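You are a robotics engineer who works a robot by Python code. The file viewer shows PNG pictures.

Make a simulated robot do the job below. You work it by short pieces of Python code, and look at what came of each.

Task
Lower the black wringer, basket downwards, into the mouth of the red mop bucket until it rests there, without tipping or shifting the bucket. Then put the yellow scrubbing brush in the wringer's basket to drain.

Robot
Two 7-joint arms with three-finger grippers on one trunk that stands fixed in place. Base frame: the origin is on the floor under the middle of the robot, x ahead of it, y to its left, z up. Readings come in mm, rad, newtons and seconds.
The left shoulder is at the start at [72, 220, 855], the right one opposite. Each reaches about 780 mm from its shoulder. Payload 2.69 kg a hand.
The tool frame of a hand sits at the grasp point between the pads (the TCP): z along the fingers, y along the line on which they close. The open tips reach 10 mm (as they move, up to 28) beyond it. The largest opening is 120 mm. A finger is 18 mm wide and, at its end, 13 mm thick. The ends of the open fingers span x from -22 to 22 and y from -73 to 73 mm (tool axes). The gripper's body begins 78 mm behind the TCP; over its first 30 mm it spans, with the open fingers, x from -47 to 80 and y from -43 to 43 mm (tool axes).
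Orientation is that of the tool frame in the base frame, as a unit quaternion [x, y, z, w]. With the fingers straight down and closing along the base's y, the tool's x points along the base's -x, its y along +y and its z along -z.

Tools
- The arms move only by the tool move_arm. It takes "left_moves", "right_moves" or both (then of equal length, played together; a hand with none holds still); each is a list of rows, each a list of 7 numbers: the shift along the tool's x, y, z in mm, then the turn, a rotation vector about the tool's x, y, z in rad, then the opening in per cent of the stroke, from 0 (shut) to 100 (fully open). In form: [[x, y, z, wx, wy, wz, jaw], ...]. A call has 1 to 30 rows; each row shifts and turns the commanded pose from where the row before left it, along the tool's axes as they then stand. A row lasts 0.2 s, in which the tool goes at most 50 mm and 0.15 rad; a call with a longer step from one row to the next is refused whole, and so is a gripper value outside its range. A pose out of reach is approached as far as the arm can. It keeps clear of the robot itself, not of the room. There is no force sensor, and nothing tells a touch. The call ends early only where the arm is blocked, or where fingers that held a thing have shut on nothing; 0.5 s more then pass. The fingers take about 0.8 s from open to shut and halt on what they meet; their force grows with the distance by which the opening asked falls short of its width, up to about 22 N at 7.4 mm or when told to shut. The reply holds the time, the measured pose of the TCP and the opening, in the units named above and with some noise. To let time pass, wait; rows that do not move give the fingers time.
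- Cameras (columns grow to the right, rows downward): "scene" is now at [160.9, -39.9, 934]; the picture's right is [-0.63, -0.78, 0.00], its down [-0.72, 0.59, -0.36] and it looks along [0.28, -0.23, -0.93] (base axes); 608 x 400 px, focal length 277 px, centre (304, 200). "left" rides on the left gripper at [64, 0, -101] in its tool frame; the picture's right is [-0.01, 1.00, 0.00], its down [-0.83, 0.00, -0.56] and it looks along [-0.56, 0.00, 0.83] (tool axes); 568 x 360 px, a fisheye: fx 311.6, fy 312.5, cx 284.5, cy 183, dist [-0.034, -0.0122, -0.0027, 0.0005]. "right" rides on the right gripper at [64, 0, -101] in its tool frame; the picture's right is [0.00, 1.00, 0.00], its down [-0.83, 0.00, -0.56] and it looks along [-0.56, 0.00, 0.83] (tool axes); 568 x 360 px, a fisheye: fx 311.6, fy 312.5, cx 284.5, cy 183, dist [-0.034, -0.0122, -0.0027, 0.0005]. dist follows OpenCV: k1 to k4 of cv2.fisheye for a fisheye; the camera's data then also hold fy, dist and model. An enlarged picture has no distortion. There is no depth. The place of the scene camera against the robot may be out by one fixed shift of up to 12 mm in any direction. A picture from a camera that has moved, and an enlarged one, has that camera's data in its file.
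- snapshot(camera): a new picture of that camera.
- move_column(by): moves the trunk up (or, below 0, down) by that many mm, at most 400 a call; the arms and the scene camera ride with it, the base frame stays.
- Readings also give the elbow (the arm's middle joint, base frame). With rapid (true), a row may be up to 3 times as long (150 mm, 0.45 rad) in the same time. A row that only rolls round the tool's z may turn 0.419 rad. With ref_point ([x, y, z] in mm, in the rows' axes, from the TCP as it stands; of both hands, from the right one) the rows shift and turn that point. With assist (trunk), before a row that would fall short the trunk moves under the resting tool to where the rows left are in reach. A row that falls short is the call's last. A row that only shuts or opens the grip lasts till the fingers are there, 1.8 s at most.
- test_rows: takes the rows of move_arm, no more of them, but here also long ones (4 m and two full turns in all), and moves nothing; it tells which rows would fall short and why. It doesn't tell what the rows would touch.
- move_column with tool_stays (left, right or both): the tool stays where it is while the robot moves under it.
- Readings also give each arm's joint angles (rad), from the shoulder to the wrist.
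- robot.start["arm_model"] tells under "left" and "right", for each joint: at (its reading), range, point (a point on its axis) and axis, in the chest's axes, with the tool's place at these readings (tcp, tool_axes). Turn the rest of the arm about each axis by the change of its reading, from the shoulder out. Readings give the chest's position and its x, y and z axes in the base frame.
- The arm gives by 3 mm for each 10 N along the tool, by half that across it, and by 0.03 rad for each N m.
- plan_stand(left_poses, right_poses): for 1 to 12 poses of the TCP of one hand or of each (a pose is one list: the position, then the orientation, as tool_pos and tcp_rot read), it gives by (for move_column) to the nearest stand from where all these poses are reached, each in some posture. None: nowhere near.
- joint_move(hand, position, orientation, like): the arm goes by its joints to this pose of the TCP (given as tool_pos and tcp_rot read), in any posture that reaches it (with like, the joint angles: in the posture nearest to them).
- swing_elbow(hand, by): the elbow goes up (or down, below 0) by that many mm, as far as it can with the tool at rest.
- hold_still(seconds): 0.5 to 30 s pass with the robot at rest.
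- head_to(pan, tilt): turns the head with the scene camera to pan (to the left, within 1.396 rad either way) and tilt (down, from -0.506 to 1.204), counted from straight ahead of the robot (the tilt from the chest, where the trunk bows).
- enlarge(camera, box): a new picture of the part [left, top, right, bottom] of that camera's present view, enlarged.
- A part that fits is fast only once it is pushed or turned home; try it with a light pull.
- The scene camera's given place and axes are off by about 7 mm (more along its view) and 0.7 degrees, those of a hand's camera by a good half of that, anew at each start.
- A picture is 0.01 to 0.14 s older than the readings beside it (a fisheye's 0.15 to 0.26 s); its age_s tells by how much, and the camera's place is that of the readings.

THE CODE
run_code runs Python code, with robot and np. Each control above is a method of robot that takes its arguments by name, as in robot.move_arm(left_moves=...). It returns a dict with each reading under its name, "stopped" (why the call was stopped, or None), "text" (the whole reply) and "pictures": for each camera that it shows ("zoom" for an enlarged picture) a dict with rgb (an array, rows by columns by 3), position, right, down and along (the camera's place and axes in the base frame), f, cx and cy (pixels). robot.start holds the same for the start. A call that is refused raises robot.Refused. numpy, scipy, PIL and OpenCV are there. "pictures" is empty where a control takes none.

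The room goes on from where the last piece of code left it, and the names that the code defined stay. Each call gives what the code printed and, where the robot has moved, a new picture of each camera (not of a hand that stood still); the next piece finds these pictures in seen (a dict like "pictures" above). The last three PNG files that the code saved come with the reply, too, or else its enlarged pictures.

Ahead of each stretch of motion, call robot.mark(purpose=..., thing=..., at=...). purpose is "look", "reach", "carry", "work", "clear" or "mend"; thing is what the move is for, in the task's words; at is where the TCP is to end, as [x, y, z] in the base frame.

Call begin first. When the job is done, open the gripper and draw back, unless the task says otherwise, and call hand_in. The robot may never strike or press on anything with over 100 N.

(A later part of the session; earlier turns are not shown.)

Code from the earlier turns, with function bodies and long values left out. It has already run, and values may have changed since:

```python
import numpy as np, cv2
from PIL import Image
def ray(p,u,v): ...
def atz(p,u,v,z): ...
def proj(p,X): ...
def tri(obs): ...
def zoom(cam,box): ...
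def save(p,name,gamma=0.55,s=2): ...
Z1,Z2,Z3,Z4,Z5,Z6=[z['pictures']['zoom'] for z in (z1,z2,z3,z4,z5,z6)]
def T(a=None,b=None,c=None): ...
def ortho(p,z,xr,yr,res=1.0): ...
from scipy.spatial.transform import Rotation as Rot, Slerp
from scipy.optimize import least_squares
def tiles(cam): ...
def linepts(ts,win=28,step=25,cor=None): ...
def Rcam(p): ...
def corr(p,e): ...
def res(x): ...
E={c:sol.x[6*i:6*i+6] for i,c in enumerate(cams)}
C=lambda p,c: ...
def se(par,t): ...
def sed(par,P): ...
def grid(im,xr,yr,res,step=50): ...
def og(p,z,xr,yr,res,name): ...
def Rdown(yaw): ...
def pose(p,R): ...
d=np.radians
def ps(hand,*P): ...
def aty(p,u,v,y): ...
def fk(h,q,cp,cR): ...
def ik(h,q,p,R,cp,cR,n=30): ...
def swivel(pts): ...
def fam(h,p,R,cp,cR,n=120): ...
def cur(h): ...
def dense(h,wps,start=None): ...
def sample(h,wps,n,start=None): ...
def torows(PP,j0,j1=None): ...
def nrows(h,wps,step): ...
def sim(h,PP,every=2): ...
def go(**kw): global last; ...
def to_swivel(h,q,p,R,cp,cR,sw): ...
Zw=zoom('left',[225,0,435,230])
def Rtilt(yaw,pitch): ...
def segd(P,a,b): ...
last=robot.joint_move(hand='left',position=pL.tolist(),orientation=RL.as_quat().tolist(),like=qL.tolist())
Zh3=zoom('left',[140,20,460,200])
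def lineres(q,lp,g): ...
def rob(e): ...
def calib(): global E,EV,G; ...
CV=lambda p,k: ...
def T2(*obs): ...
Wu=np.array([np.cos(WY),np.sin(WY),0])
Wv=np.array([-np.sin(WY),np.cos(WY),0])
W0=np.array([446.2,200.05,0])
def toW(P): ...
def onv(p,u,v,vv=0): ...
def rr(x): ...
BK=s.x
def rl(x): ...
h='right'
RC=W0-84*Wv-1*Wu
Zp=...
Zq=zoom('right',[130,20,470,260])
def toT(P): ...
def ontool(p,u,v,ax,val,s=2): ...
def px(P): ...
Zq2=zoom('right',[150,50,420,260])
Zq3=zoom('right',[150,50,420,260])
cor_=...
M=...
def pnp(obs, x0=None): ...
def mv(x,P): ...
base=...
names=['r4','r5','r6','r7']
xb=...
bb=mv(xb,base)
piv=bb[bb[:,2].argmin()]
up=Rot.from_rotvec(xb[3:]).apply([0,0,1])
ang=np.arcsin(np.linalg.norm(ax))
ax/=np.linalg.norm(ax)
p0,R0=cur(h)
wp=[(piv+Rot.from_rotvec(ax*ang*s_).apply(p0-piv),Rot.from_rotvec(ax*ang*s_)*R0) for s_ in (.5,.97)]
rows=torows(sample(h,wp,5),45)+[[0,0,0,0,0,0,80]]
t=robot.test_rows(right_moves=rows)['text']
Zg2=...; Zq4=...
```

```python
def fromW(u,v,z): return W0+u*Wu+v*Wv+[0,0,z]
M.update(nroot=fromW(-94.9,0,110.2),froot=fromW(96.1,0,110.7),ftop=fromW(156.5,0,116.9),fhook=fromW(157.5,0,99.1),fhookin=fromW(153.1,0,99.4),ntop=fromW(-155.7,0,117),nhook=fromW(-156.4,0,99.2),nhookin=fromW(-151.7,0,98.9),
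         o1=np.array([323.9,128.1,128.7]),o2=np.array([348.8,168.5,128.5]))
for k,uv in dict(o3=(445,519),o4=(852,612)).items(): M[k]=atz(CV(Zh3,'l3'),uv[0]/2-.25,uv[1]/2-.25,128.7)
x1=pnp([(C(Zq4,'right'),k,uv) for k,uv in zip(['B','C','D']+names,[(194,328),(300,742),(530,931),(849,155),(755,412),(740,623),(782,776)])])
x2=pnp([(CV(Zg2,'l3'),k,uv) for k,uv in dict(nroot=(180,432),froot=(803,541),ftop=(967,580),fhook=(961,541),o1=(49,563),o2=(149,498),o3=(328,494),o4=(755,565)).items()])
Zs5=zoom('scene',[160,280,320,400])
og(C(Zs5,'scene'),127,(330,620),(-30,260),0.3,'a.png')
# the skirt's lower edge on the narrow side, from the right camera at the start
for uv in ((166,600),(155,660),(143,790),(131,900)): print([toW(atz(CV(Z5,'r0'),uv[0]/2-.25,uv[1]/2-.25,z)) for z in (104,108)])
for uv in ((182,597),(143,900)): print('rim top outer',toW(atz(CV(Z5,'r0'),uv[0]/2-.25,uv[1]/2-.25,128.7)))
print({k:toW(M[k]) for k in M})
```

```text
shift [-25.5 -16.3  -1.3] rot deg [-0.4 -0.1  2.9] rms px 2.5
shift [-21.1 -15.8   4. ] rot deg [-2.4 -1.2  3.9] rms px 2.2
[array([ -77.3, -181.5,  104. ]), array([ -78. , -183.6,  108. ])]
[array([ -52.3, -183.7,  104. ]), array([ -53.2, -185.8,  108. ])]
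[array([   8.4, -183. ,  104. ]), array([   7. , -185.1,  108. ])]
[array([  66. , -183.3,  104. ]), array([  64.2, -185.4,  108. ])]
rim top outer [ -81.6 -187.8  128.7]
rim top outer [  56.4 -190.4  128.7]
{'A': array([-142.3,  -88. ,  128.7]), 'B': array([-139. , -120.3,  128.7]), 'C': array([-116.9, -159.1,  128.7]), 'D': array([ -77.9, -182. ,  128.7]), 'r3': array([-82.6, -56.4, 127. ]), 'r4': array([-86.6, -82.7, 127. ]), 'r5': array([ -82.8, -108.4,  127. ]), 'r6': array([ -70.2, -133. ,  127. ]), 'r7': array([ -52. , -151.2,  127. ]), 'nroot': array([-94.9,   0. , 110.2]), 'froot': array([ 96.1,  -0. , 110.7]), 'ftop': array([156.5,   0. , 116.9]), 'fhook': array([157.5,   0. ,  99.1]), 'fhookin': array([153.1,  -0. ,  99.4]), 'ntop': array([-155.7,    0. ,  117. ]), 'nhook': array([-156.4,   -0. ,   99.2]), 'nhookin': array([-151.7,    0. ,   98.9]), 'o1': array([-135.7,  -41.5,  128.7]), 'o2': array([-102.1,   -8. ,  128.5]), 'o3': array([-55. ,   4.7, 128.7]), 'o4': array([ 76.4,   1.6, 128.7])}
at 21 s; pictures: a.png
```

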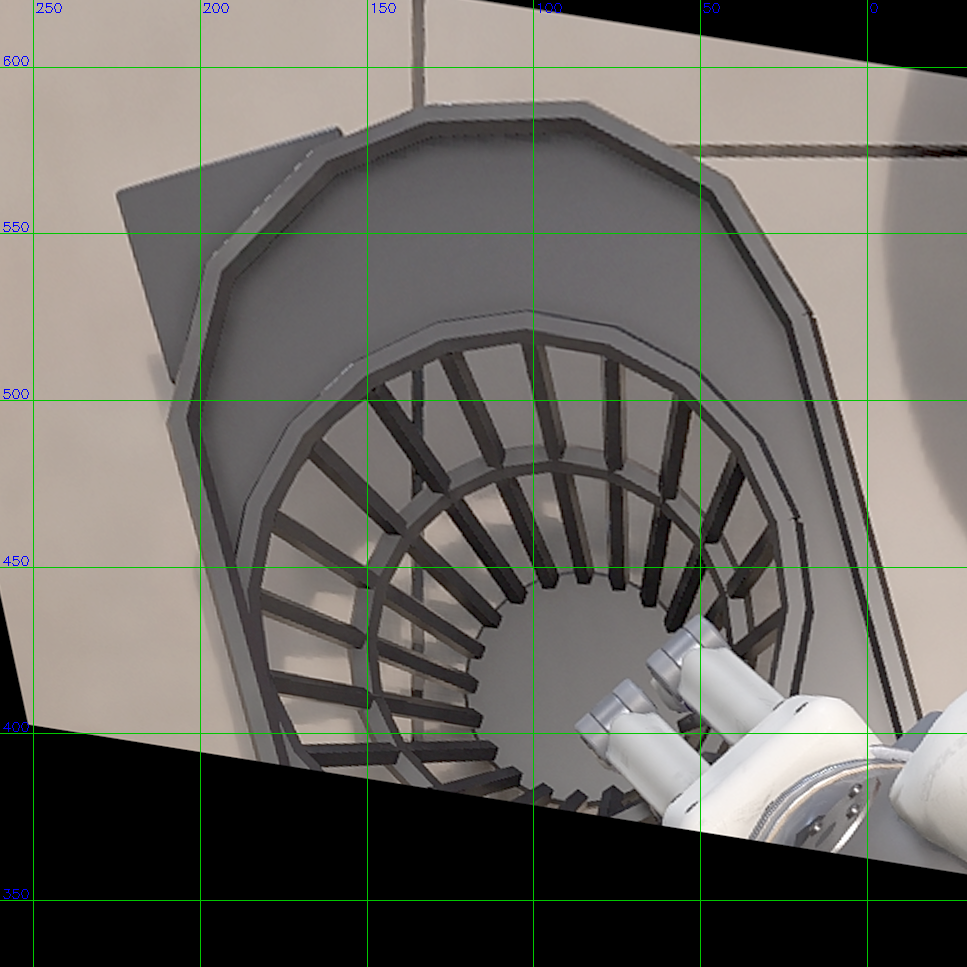

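```python
def Rz(a): return Rot.from_euler('z',a)
th_,ln=d(25),d(20)
n_=np.array([0,np.cos(th_),np.sin(th_)]); t_=np.array([0,np.sin(th_),-np.cos(th_)])
zt=np.sin(ln)*np.array([1,0,0])+np.cos(ln)*t_; yt=-n_; GW_R=Rot.from_matrix(np.stack([np.cross(yt,zt),yt,zt],1)); GW_p=np.array([2,-169.9,108.3])
def wpose(ring_xy,yaw,dz=0):   # wringer frame: origin under the middle of the tabs' edge
    R=Rz(yaw); return np.r_[ring_xy,dz]+R.apply([1,84,0]),R
def hand_for(W): return W[0]+W[1].apply(GW_p),W[1]*GW_R
Wn=wpose([441,101.5],d(16.2)); Pb,Rb=hand_for(Wn); print(Pb,Rb.as_matrix())
BY=0.175; BC=np.array([609.5,-226.4,0])
Wf=(BC+Rz(BY).apply([0,-27+91,286.7-110.5]),Rz(BY)); Pf,Rf=hand_for(Wf); print(Pf)
p0,R0=cur(h); preb=Pb-Rb.apply([0,0,50])
sl=Slerp([0,1],Rot.concatenate([R0,Rb])); print(np.degrees((Rb*R0.inv()).magnitude()))
wpA=[(p0-R0.apply([0,0,42]),R0),((p0+preb)/2+[0,0,42],sl(.5)),(Pb-Rb.apply([0,0,78]),Rb),(preb,Rb)]
nA=nrows(h,wpA,45); PA=sample(h,wpA,nA); print(nA)
wpC=[(Pb+[0,0,190],Rb),(Pb+[35,-80,318],Rb),(Pf+[-8,18,145],Rf),(Pf+[0,0,100],Rf),(Pf,Rf)]
PC=sample(h,wpC,24,(Pb,Rb))
sim(h,PA+sample(h,[(Pb,Rb)],3,(preb,Rb))+PC,2)
print(robot.test_rows(right_moves=torows(PA[::2]+[(preb,Rb),(Pb,Rb)]+PC[2::2],50))['text'])
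```

```text
[467.8462  19.8477 108.3   ] [[ 0.9427  0.2529  0.2176]
 [ 0.1234 -0.8703  0.4768]
 [ 0.31   -0.4226 -0.8517]]
[ 629.9075 -330.3343  284.5   ]
122.96042763427926
19
right 0 [362.  23. 133.] [ 2.1  -0.05  0.66  1.73  0.55  0.81  0.16] 0.0 elbow [ 398. -188.  540.] wrist [314. -23. 343.] 64
right 2 [355.  13. 176.] [2.21 0.01 0.7  1.92 0.57 0.88 0.21] 0.0 elbow [ 409. -204.  570.] wrist [308. -34. 387.] 64
right 4 [370.  11. 181.] [2.19 0.11 0.78 1.9  0.62 0.83 0.31] 0.0 elbow [ 408. -232.  567.] wrist [330. -41. 391.] 67
right 6 [385.  11. 183.] [2.16 0.2  0.85 1.87 0.67 0.78 0.42] 0.0 elbow [ 404. -256.  559.] wrist [350. -50. 392.] 71
right 8 [399.  10. 184.] [2.11 0.28 0.93 1.83 0.71 0.74 0.54] 0.0 elbow [ 397. -277.  549.] wrist [368. -59. 391.] 75
right 10 [412.   9. 184.] [2.05 0.35 1.01 1.8  0.74 0.71 0.67] 0.0 elbow [ 387. -295.  537.] wrist [381. -70. 388.] 78
right 12 [420.   4. 184.] [1.98 0.42 1.1  1.79 0.73 0.69 0.82] 0.0 elbow [ 374. -315.  523.] wrist [388. -84. 383.] 83
right 14 [427.  -3. 183.] [1.9  0.49 1.19 1.79 0.71 0.68 0.99] 0.0 elbow [ 359. -333.  509.] wrist [391. -98. 378.] 87
right 16 [435. -11. 181.] [1.82 0.55 1.29 1.78 0.68 0.66 1.17] 0.0 elbow [ 342. -347.  495.] wrist [ 392. -112.  372.] 91
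right 18 [454. -13. 166.] [1.75 0.54 1.36 1.68 0.7  0.61 1.28] 0.0 elbow [ 333. -345.  482.] wrist [ 406. -118.  354.] 93
right 20 [457.  -4. 151.] [1.73 0.49 1.35 1.59 0.7  0.58 1.27] 0.0 elbow [ 334. -331.  474.] wrist [ 409. -109.  339.] 94
right 22 [465.  14. 119.] [1.69 0.37 1.33 1.4  0.74 0.5  1.23] 0.0 elbow [ 336. -300.  459.] wrist [417. -91. 307.] 94
right 24 [468.  20. 108.] [1.68 0.33 1.32 1.33 0.76 0.46 1.2 ] 0.0 elbow [ 336. -288.  454.] wrist [420. -85. 296.] 94
right 26 [468.  20. 150.] [1.74 0.4  1.35 1.51 0.74 0.58 1.26] 0.0 elbow [ 344. -308.  471.] wrist [420. -85. 338.] 95
right 28 [468.  20. 220.] [1.86 0.49 1.39 1.76 0.79 0.75 1.32] 0.0 elbow [ 356. -330.  502.] wrist [420. -85. 408.] 96
right 30 [468.  20. 290.] [1.98 0.54 1.45 1.94 0.89 0.88 1.36] 0.0 elbow [ 368. -344.  537.] wrist [420. -85. 478.] 95
right 32 [475.   4. 357.] [2.13 0.61 1.51 2.06 1.07 0.97 1.33] 0.0 elbow [ 371. -364.  576.] wrist [ 427. -101.  545.] 94
right 34 [491. -34. 413.] [2.25 0.74 1.58 2.1  1.3  1.01 1.19] 0.0 elbow [ 358. -396.  612.] wrist [ 443. -139.  601.] 92
right 36 [519. -95. 427.] [2.28 0.9  1.61 2.03 1.48 1.   0.93] 0.0 elbow [ 329. -430.  623.] wrist [ 470. -200.  615.] 92
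right 38 [ 549. -158.  428.] [2.27 1.01 1.63 1.89 1.63 1.01 0.67] 0.0 elbow [ 304. -451.  625.] wrist [ 497. -261.  616.] 91
right 40 [ 579. -221.  429.] [2.26 1.07 1.66 1.71 1.75 1.05 0.43] 0.0 elbow [ 291. -460.  626.] wrist [ 524. -323.  617.] 91
right 42 [ 609. -284.  429.] [2.25 1.06 1.69 1.46 1.86 1.12 0.2 ] 0.0 elbow [ 291. -460.  625.] wrist [ 551. -384.  617.] 92
right 44 [ 629. -329.  396.] [ 2.19  1.01  1.7   1.2   1.93  1.13 -0.03] 0.0 elbow [ 302. -451.  612.] wrist [ 570. -428.  584.] 91
right 46 [ 630. -330.  326.] [ 2.05  0.94  1.69  1.09  1.97  1.02 -0.16] 0.0 elbow [ 310. -439.  583.] wrist [ 571. -430.  514.] 87
right 48 [ 630. -330.  284.] [ 1.97  0.88  1.69  0.98  2.    0.96 -0.25] 0.0 elbow [ 316. -426.  563.] wrist [ 571. -430.  472.] 86
every row is in reach
at 21 s; pictures: scene
```

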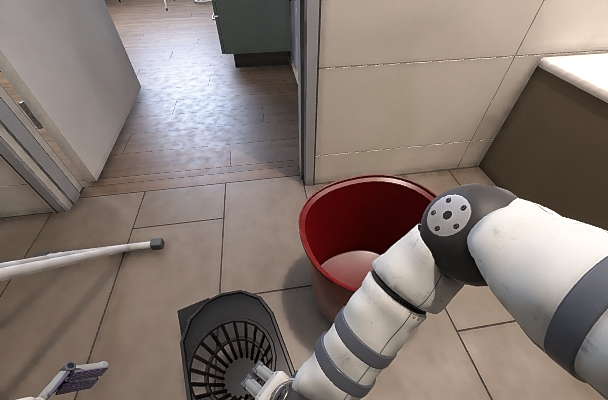

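```python
tt=np.linspace(0,2*np.pi,240)
BS=np.concatenate([np.c_[se([BK[0],BK[1],BK[2]-dr,BK[3]-dr,BK[4],BK[5]],tt),np.full(len(tt),z)] for z,dr in [(287,0),(275,0)]+[(z,10+(270-z)*0.14) for z in range(260,0,-20)]])
from scipy.spatial import cKDTree
BT=cKDTree(BS)
HP=np.array([[x,s_*y,z] for s_ in (1,-1) for x,y,z in ((81,22,-89),(95,22,-108),(60,22,-133),(47,43,-78),(-47,43,-78),(47,45,-145),(-47,45,-145))])
def clear(PP):
    return [(round(BT.query(p+R.apply(HP))[0].min()),round(BT.query(p+R.apply([[0,0,-220],[0,0,-180]]))[0].min()-42)) for p,R in PP]
preb=Pb-Rb.apply([0,0,42])
wpA=[(p0-R0.apply([0,0,42]),R0),([398,14,183],sl(.5)),([445,2,178],Rb),(preb,Rb)]
nA=nrows(h,wpA,47); PA=sample(h,wpA,nA); rows=torows(PA,80,44)
print(clear(PA)); print([round((p+R.apply([[x,s_*(r_[6]*.6+13),23] for x in (-22,22) for s_ in (1,-1)]))[:,2].min()) for (p,R),r_ in zip(PA[1:],rows)])
for r_ in rows[:2]: r_[6]=80
t=robot.test_rows(right_moves=rows)['text']; print(t,np.abs(np.linalg.norm(np.array(rows)[:,3:6],axis=1)).max())
if 'every row' in t and min(min(c) for c in clear(PA))>18:
    robot.mark(purpose='mend',thing='black wringer',at=Pb.tolist())
    go(right_moves=rows)
    Zp3=zoom('left',[215,130,335,250]); save(Zp3,'a.png'); Zq5=zoom('right',[110,20,400,260])
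    xr,yr=(370,560),(-40,150)
    im=grid(ortho(C(Zq5,'right'),126,xr,yr,.2),xr,yr,.2)
    px=lambda P:(int((yr[1]-P[1])/.2),int((xr[1]-P[0])/.2))
    for a,b in (([-9,-162,0],[9,-162,0]),([-30,-191.5,0],[30,-191.5,0]),([-1,-84,0],[-1,-191,0])):
        cv2.line(im,px(Wn[0]+Wn[1].apply(a)),px(Wn[0]+Wn[1].apply(b)),(255,0,0),2)
    Image.fromarray(im).save('b.png')
```

```text
[(136, 150), (137, 154), (133, 159), (123, 152), (113, 144), (106, 136), (98, 128), (90, 121), (84, 113), (80, 106), (78, 99), (78, 93), (81, 88), (77, 84), (66, 80), (56, 76), (46, 71), (35, 63), (16, 39), (15, 30)]
[110, 136, 139, 141, 142, 144, 146, 148, 151, 153, 150, 147, 145, 142, 140, 138, 136, 118, 101]
every row is in reach 0.13751174076507977
at 21 s; pictures: scene
```

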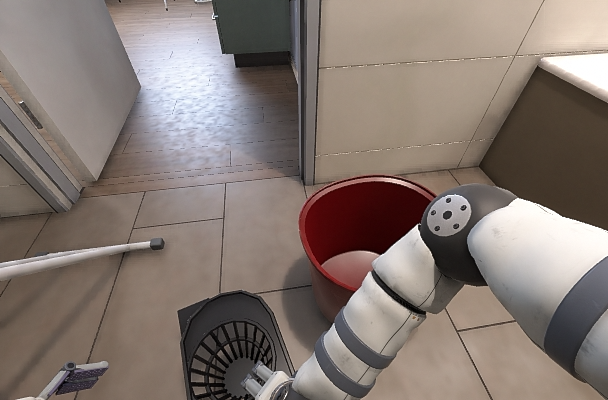

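```python
preb=Pb-Rb.apply([0,0,44])+Wn[1].apply([-14,5,0])
wpA=[(p0-R0.apply([0,0,45]),R0),([392,14,186],sl(.5)),([434,2,182],Rb),(preb,Rb)]
nA=nrows(h,wpA,47); PA=sample(h,wpA,nA); rows=torows(PA,80,46)
print(clear(PA)[-5:],clear([(Pb,Rb)]))
for r_ in rows[:2]: r_[6]=80
t=robot.test_rows(right_moves=rows)['text']; print(t)
if 'every row' in t and min(min(c) for c in clear(PA))>18:
    robot.mark(purpose='mend',thing='black wringer',at=Pb.tolist())
    go(right_moves=rows)
    Zp3=zoom('left',[215,130,335,250]); save(Zp3,'a.png'); Zq5=zoom('right',[110,20,400,260])
    xr,yr=(370,560),(-40,150)
    im=grid(ortho(C(Zq5,'right'),126,xr,yr,.2),xr,yr,.2)
    px=lambda P:(int((yr[1]-P[1])/.2),int((xr[1]-P[0])/.2))
    for a,b in (([-9,-162,0],[9,-162,0]),([-30,-191.5,0],[30,-191.5,0]),([-1,-84,0],[-1,-191,0])):
        cv2.line(im,px(Wn[0]+Wn[1].apply(a)),px(Wn[0]+Wn[1].apply(b)),(255,0,0),2)
    Image.fromarray(im).save('b.png')
```

```text
[(62, 83), (53, 78), (42, 71), (26, 51), (24, 43)] [(34, 30)]
every row is in reach
time_s: 25.4
left_tool_pos: [363.9, 256.9, 245.5]
left_tcp_rot: [0.478, 0.831, -0.143, 0.246]
left_finger_gap: 119.8
left_joint angles: [2.578, 0.22, -0.415, 2.164, -1.154, 1.059, -0.363]
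left_elbow: [407.1, 297.7, 670.4]
right_tool_pos: [444.5, -0.4, 146.2]
right_tcp_rot: [0.957, 0.099, 0.137, -0.234]
right_finger_gap: 55.1
right_joint angles: [1.707, 0.48, 1.346, 1.611, 0.649, 0.592, 1.312]
right_elbow: [333.5, -328.4, 468.3]
right joints allow a turn about the tool's z of: [2.618, -4.538]
trunk travel left (down, up): [-23.0, 415.0]
chest position: [113.6, 1.1, 661.7]
chest axes: [[0.6742, 0.0, -0.7385], [0.0, 1.0, 0.0], [0.7385, 0.0, 0.6742]]
head pan, tilt: [-0.152, 0.799]
at 25 s; pictures: scene, right, a.png, b.png
```

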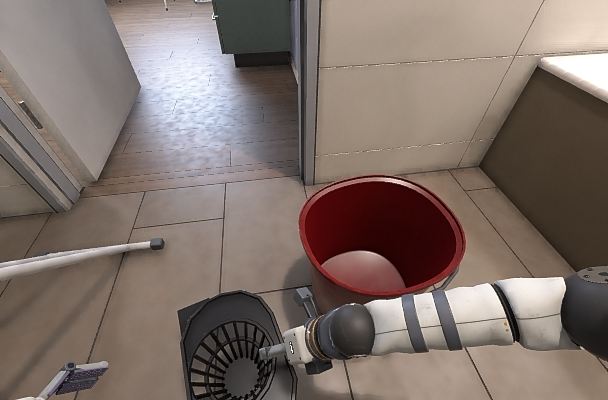

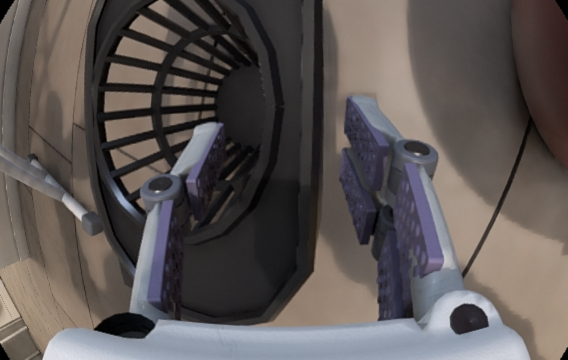

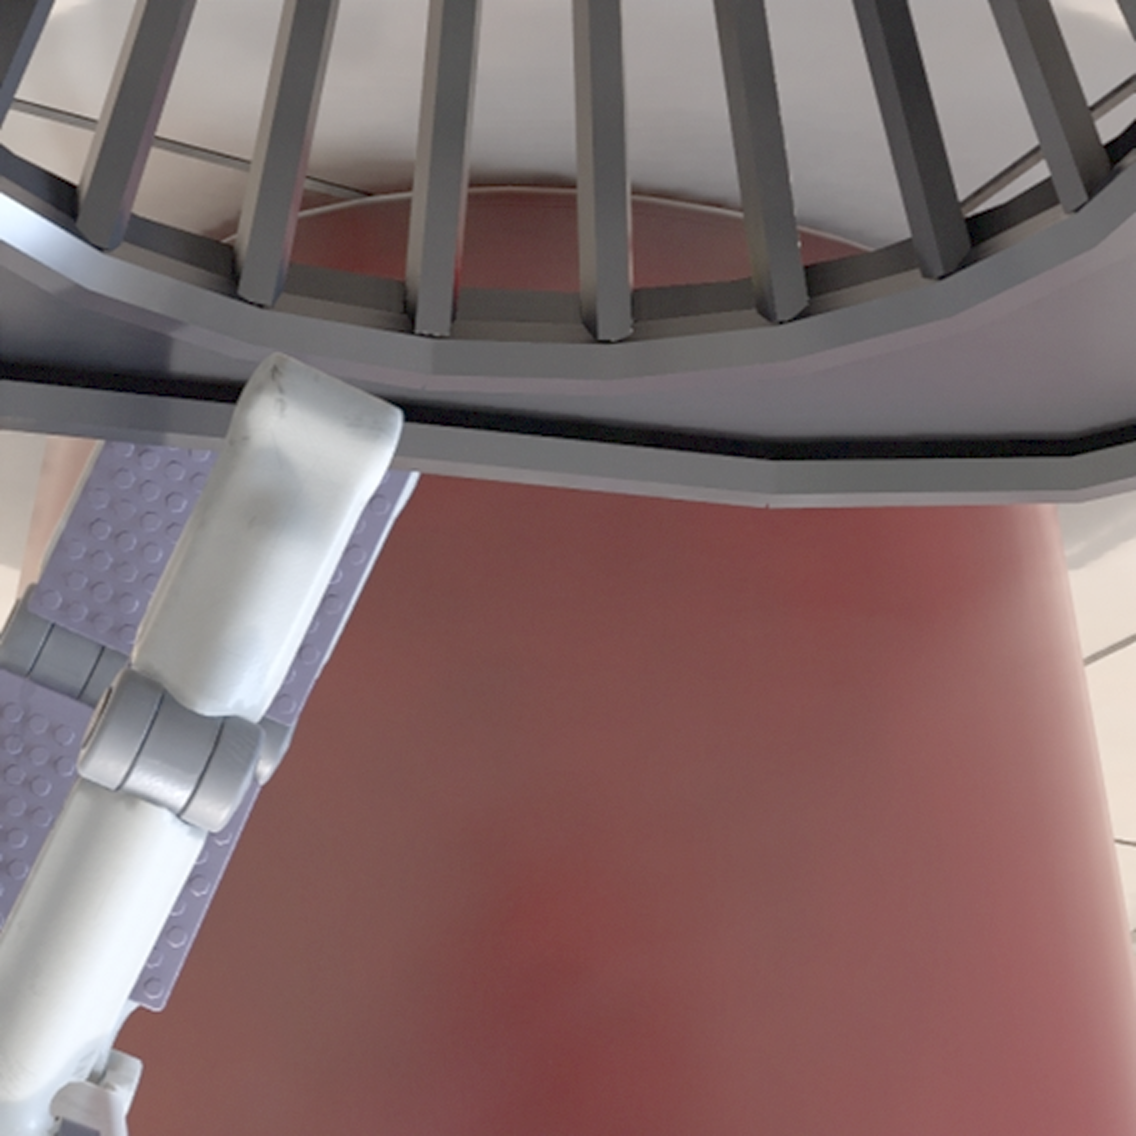

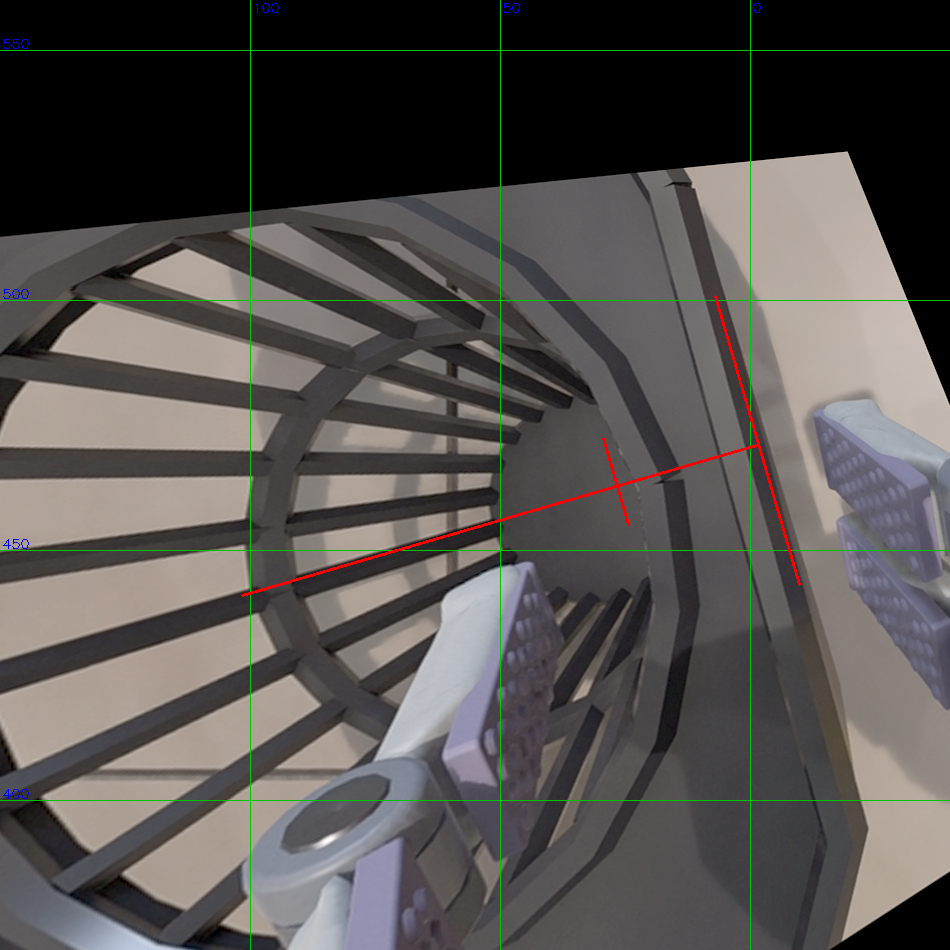

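```python
Zs6=zoom('scene',[290,165,480,315]); TLs6=tiles('scene')
Pb2=Pb+[-1,-2.5,0]
rows=torows(sample(h,[(Pb2,Rb)],4),46,40)+[[0,0,0,0,0,0,28],[0,0,0,0,0,0,0]]
robot.mark(purpose='mend',thing='black wringer',at=Pb2.tolist())
go(right_moves=rows)
Zq6=zoom('right',[150,50,420,260]); RS6=last['pictures']['right']; st6=last
if last['stopped'] is None and 20<last['right_finger_gap']<34:
    p0,R0=cur(h); robot.mark(purpose='carry',thing='black wringer',at=Pf.tolist())
    go(right_moves=torows(sample(h,[(p0+[-2,0,35],R0)],4),0))
Zq7=zoom('right',[150,50,420,260]); save(Zq6,'a.png'); save(Zq7,'b.png'); Zg3=zoom('left',[110,30,460,260]); save(Zg3,'c.png')
```

```text
time_s: 27.7
left_tool_pos: [363.8, 257.0, 245.5]
left_tcp_rot: [0.477, 0.831, -0.143, 0.246]
left_finger_gap: 119.8
left_joint angles: [2.576, 0.222, -0.415, 2.164, -1.154, 1.059, -0.363]
left_elbow: [407.1, 297.7, 670.4]
right_tool_pos: [465.1, 18.8, 109.3]
right_tcp_rot: [0.956, 0.1, 0.139, -0.24]
right_finger_gap: 28.7
right_joint angles: [1.689, 0.335, 1.299, 1.333, 0.754, 0.443, 1.218]
right_elbow: [336.7, -289.5, 455.6]
right joints allow a turn about the tool's z of: [2.793, -4.887]
trunk travel left (down, up): [-23.0, 415.0]
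chest position: [113.5, 1.1, 661.7]
chest axes: [[0.6743, 0.0, -0.7384], [0.0, 1.0, 0.0001], [0.7384, 0.0, 0.6743]]
head pan, tilt: [-0.152, 0.799]
Traceback (most recent call last):
  File "code44", line 7, in <module>
    Zq6=zoom('right',[150,50,420,260]); RS6=last['pictures']['right']; st6=last
                                            ~~~~~~~~~~~~~~~~^^^^^^^^^
KeyError: 'right'
at 28 s; pictures: scene, right, 281_zoom.png, 282_zoom.png, 284_zoom.png
```

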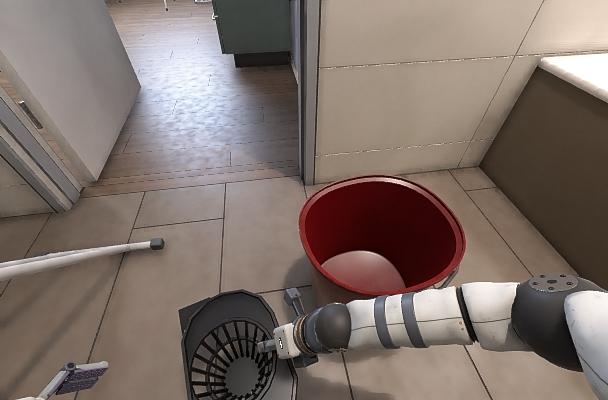

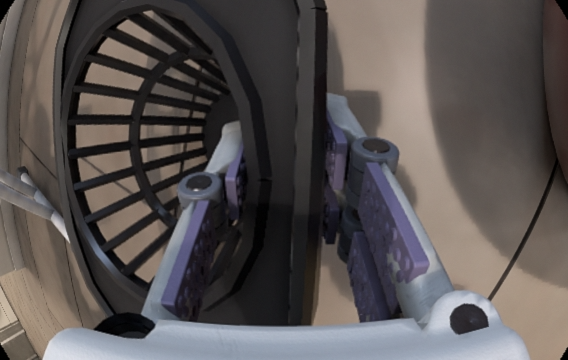

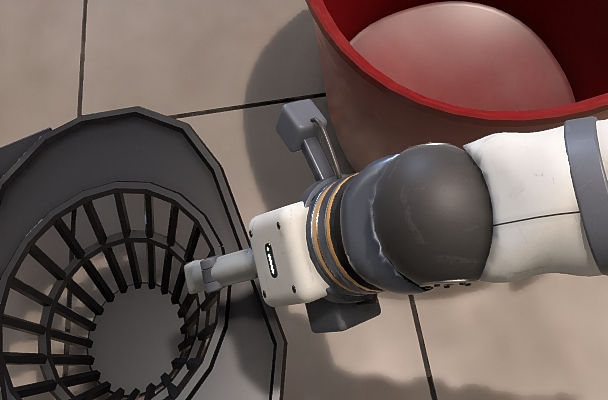

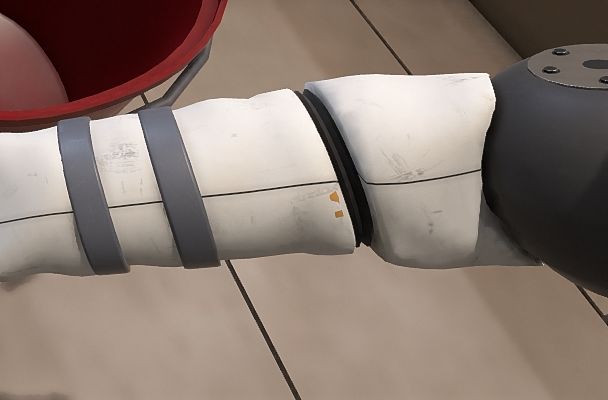

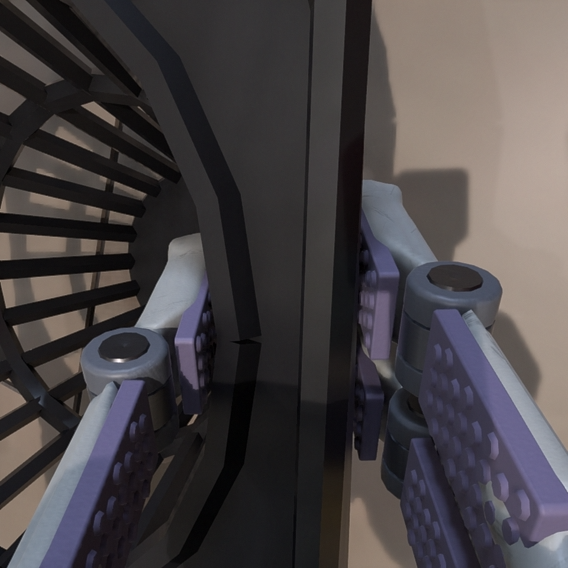

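```python
RS6=seen['right']; st6=last; Zg3a=zoom('left',[110,30,460,260])
p0,R0=cur(h); robot.mark(purpose='carry',thing='black wringer',at=Pf.tolist())
go(right_moves=torows(sample(h,[(p0+[-2,0,35],R0)],4),0))
Zq7=zoom('right',[150,50,420,260]); save(np.hstack([Zq6['rgb'],Zq7['rgb']]),'a.png',0.6,1); Zg3=zoom('left',[110,30,460,260]); save(Zg3a,'b.png'); save(Zg3,'c.png')
```

```text
time_s: 28.9
left_tool_pos: [363.8, 257.0, 245.4]
left_tcp_rot: [0.477, 0.831, -0.143, 0.246]
left_finger_gap: 119.8
left_joint angles: [2.576, 0.222, -0.415, 2.164, -1.154, 1.059, -0.363]
left_elbow: [407.1, 297.7, 670.4]
right_tool_pos: [464.2, 18.3, 143.5]
right_tcp_rot: [0.957, 0.102, 0.139, -0.234]
right_finger_gap: 26.5
right_joint angles: [1.738, 0.396, 1.328, 1.501, 0.721, 0.562, 1.274]
right_elbow: [342.7, -308.5, 471.7]
right joints allow a turn about the tool's z of: [2.618, -4.712]
trunk travel left (down, up): [-23.0, 415.0]
chest position: [113.6, 1.1, 661.7]
chest axes: [[0.6742, 0.0, -0.7385], [0.0, 1.0, 0.0], [0.7385, 0.0, 0.6742]]
head pan, tilt: [-0.152, 0.799]
at 30 s; pictures: scene, right, a.png, b.png, c.png
```

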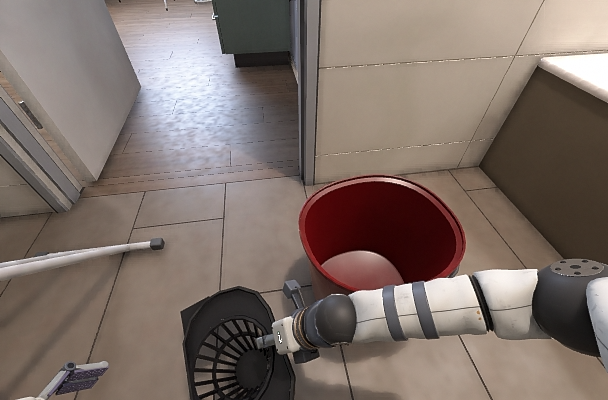

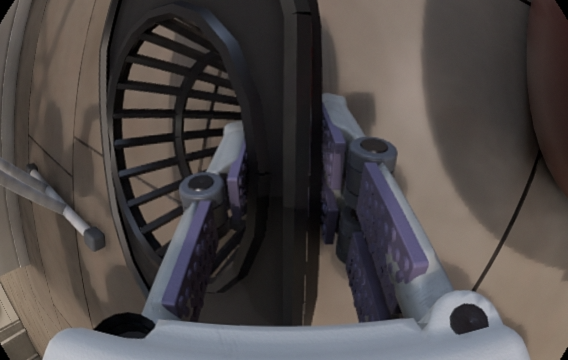

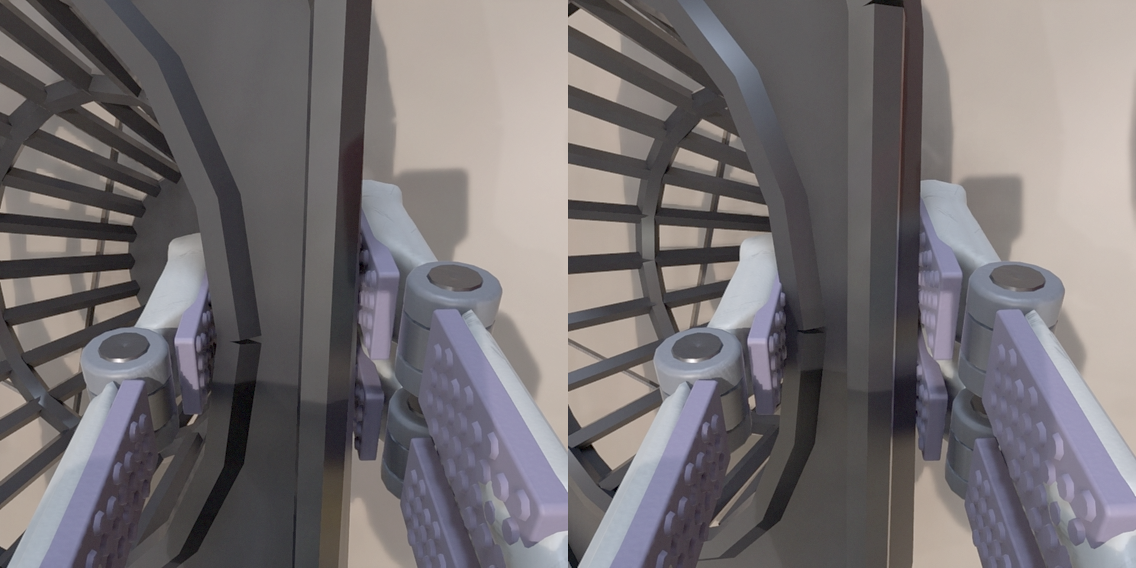

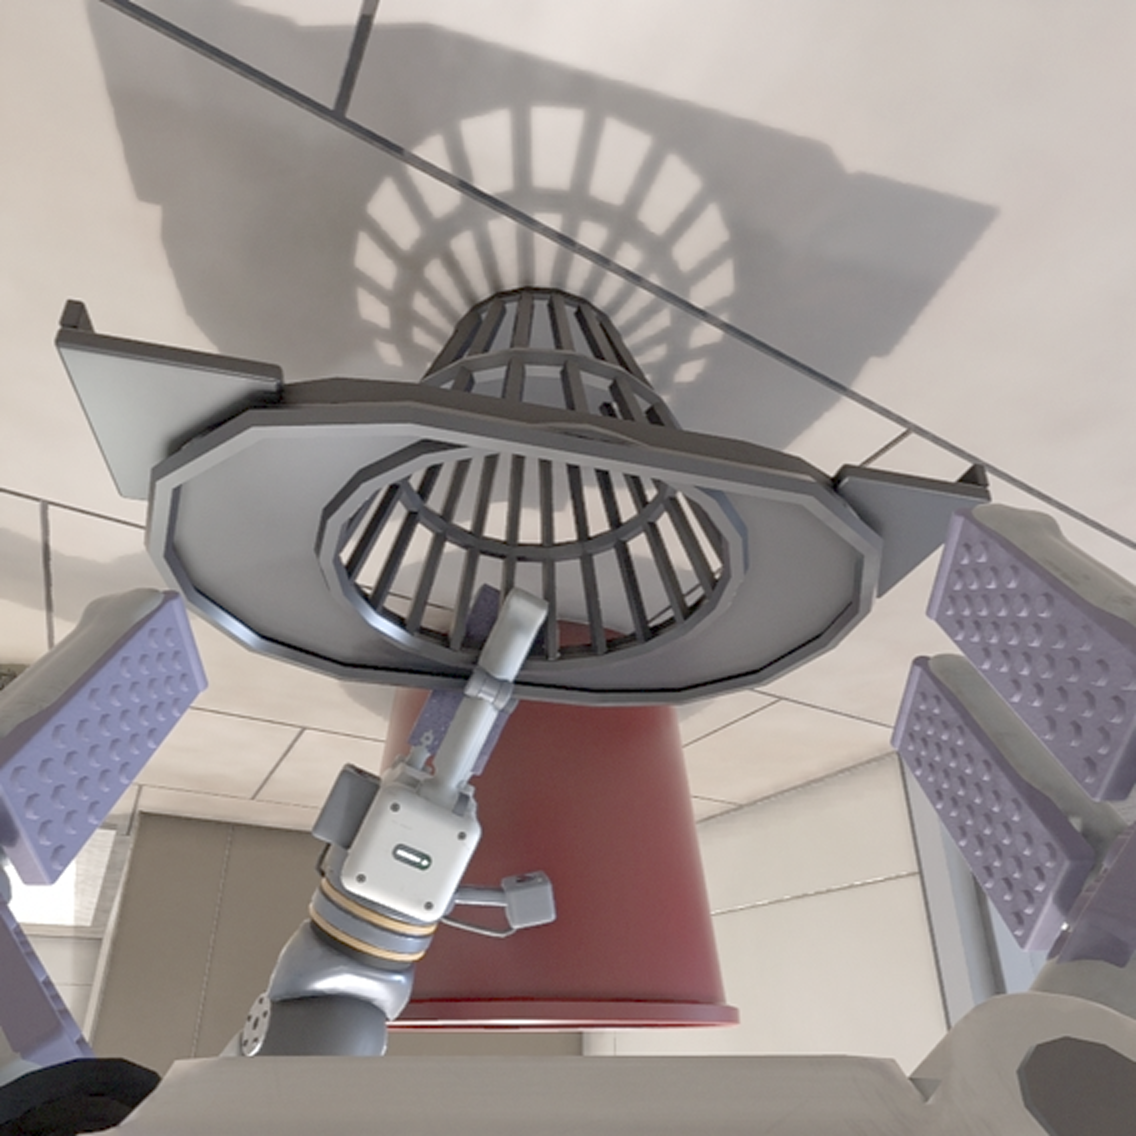

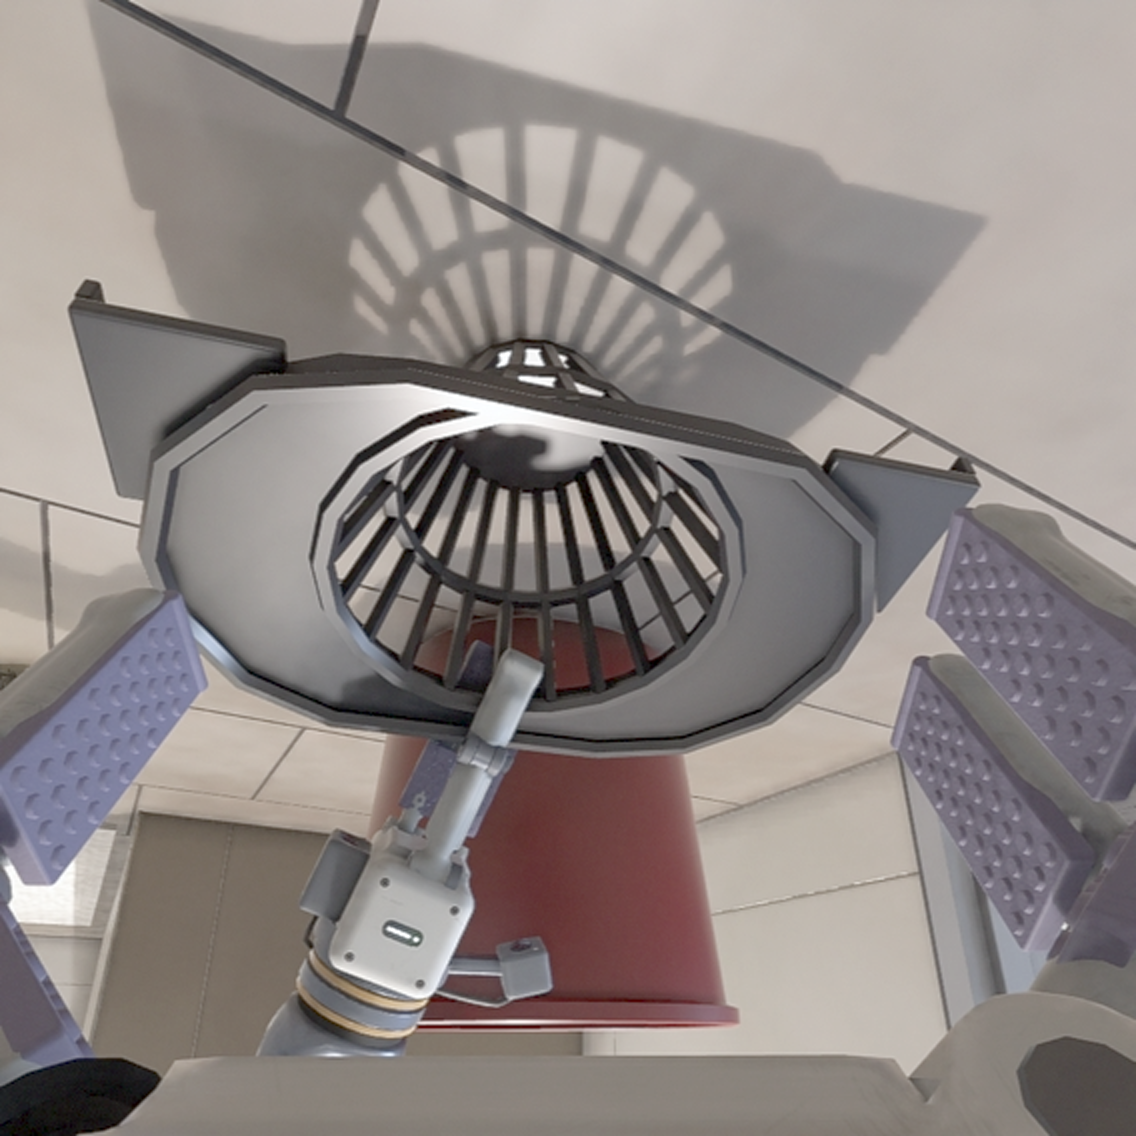

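```python
M['Dout']=fromW(-81.6,-187.8,128.7); M['seam']=fromW(56.4,-190.4,128.7)
xa=pnp([(CV(Zg3a,'l3'),k,uv) for k,uv in dict(ntop=(55,342),nhook=(67,299),nroot=(282,367),froot=(844,464),ftop=(991,500),fhook=(985,464),o1=(162,477),o2=(250,426),o3=(417,423),o4=(797,487),A=(164,551),C=(262,637),D=(348,664)).items()])
xb=pnp([(CV(Zg3,'l3'),k,uv) for k,uv in dict(ntop=(68,305),nhook=(84,280),nroot=(287,339),froot=(833,449),ftop=(981,484),fhook=(970,457),o1=(161,463),o2=(252,390),o3=(413,384),o4=(792,466),A=(158,556),C=(248,669),D=(336,711)).items()])
print(mv(xa,base)[:,2].min(),mv(xb,base)[:,2].min())
Zq8=zoom('right',[150,50,420,260]); save(Zq8,'a.png',0.5); save(zoom('left',[245,150,325,230]),'b.png',0.5); save(zoom('right',[280,80,380,260]),'c.png',0.45)
print(robot.snapshot(camera='right')['text'])
```

```text
shift [-21.1 -16.8  -1.5] rot deg [1.5 0.4 3.1] rms px 2.5
shift [-23.1 -15.9   5.3] rot deg [-10.6  -4.4   3. ] rms px 2.1
-2.6338637902914197 -0.7330230228034305
taken
at 30 s; pictures: a.png, b.png, c.png
```

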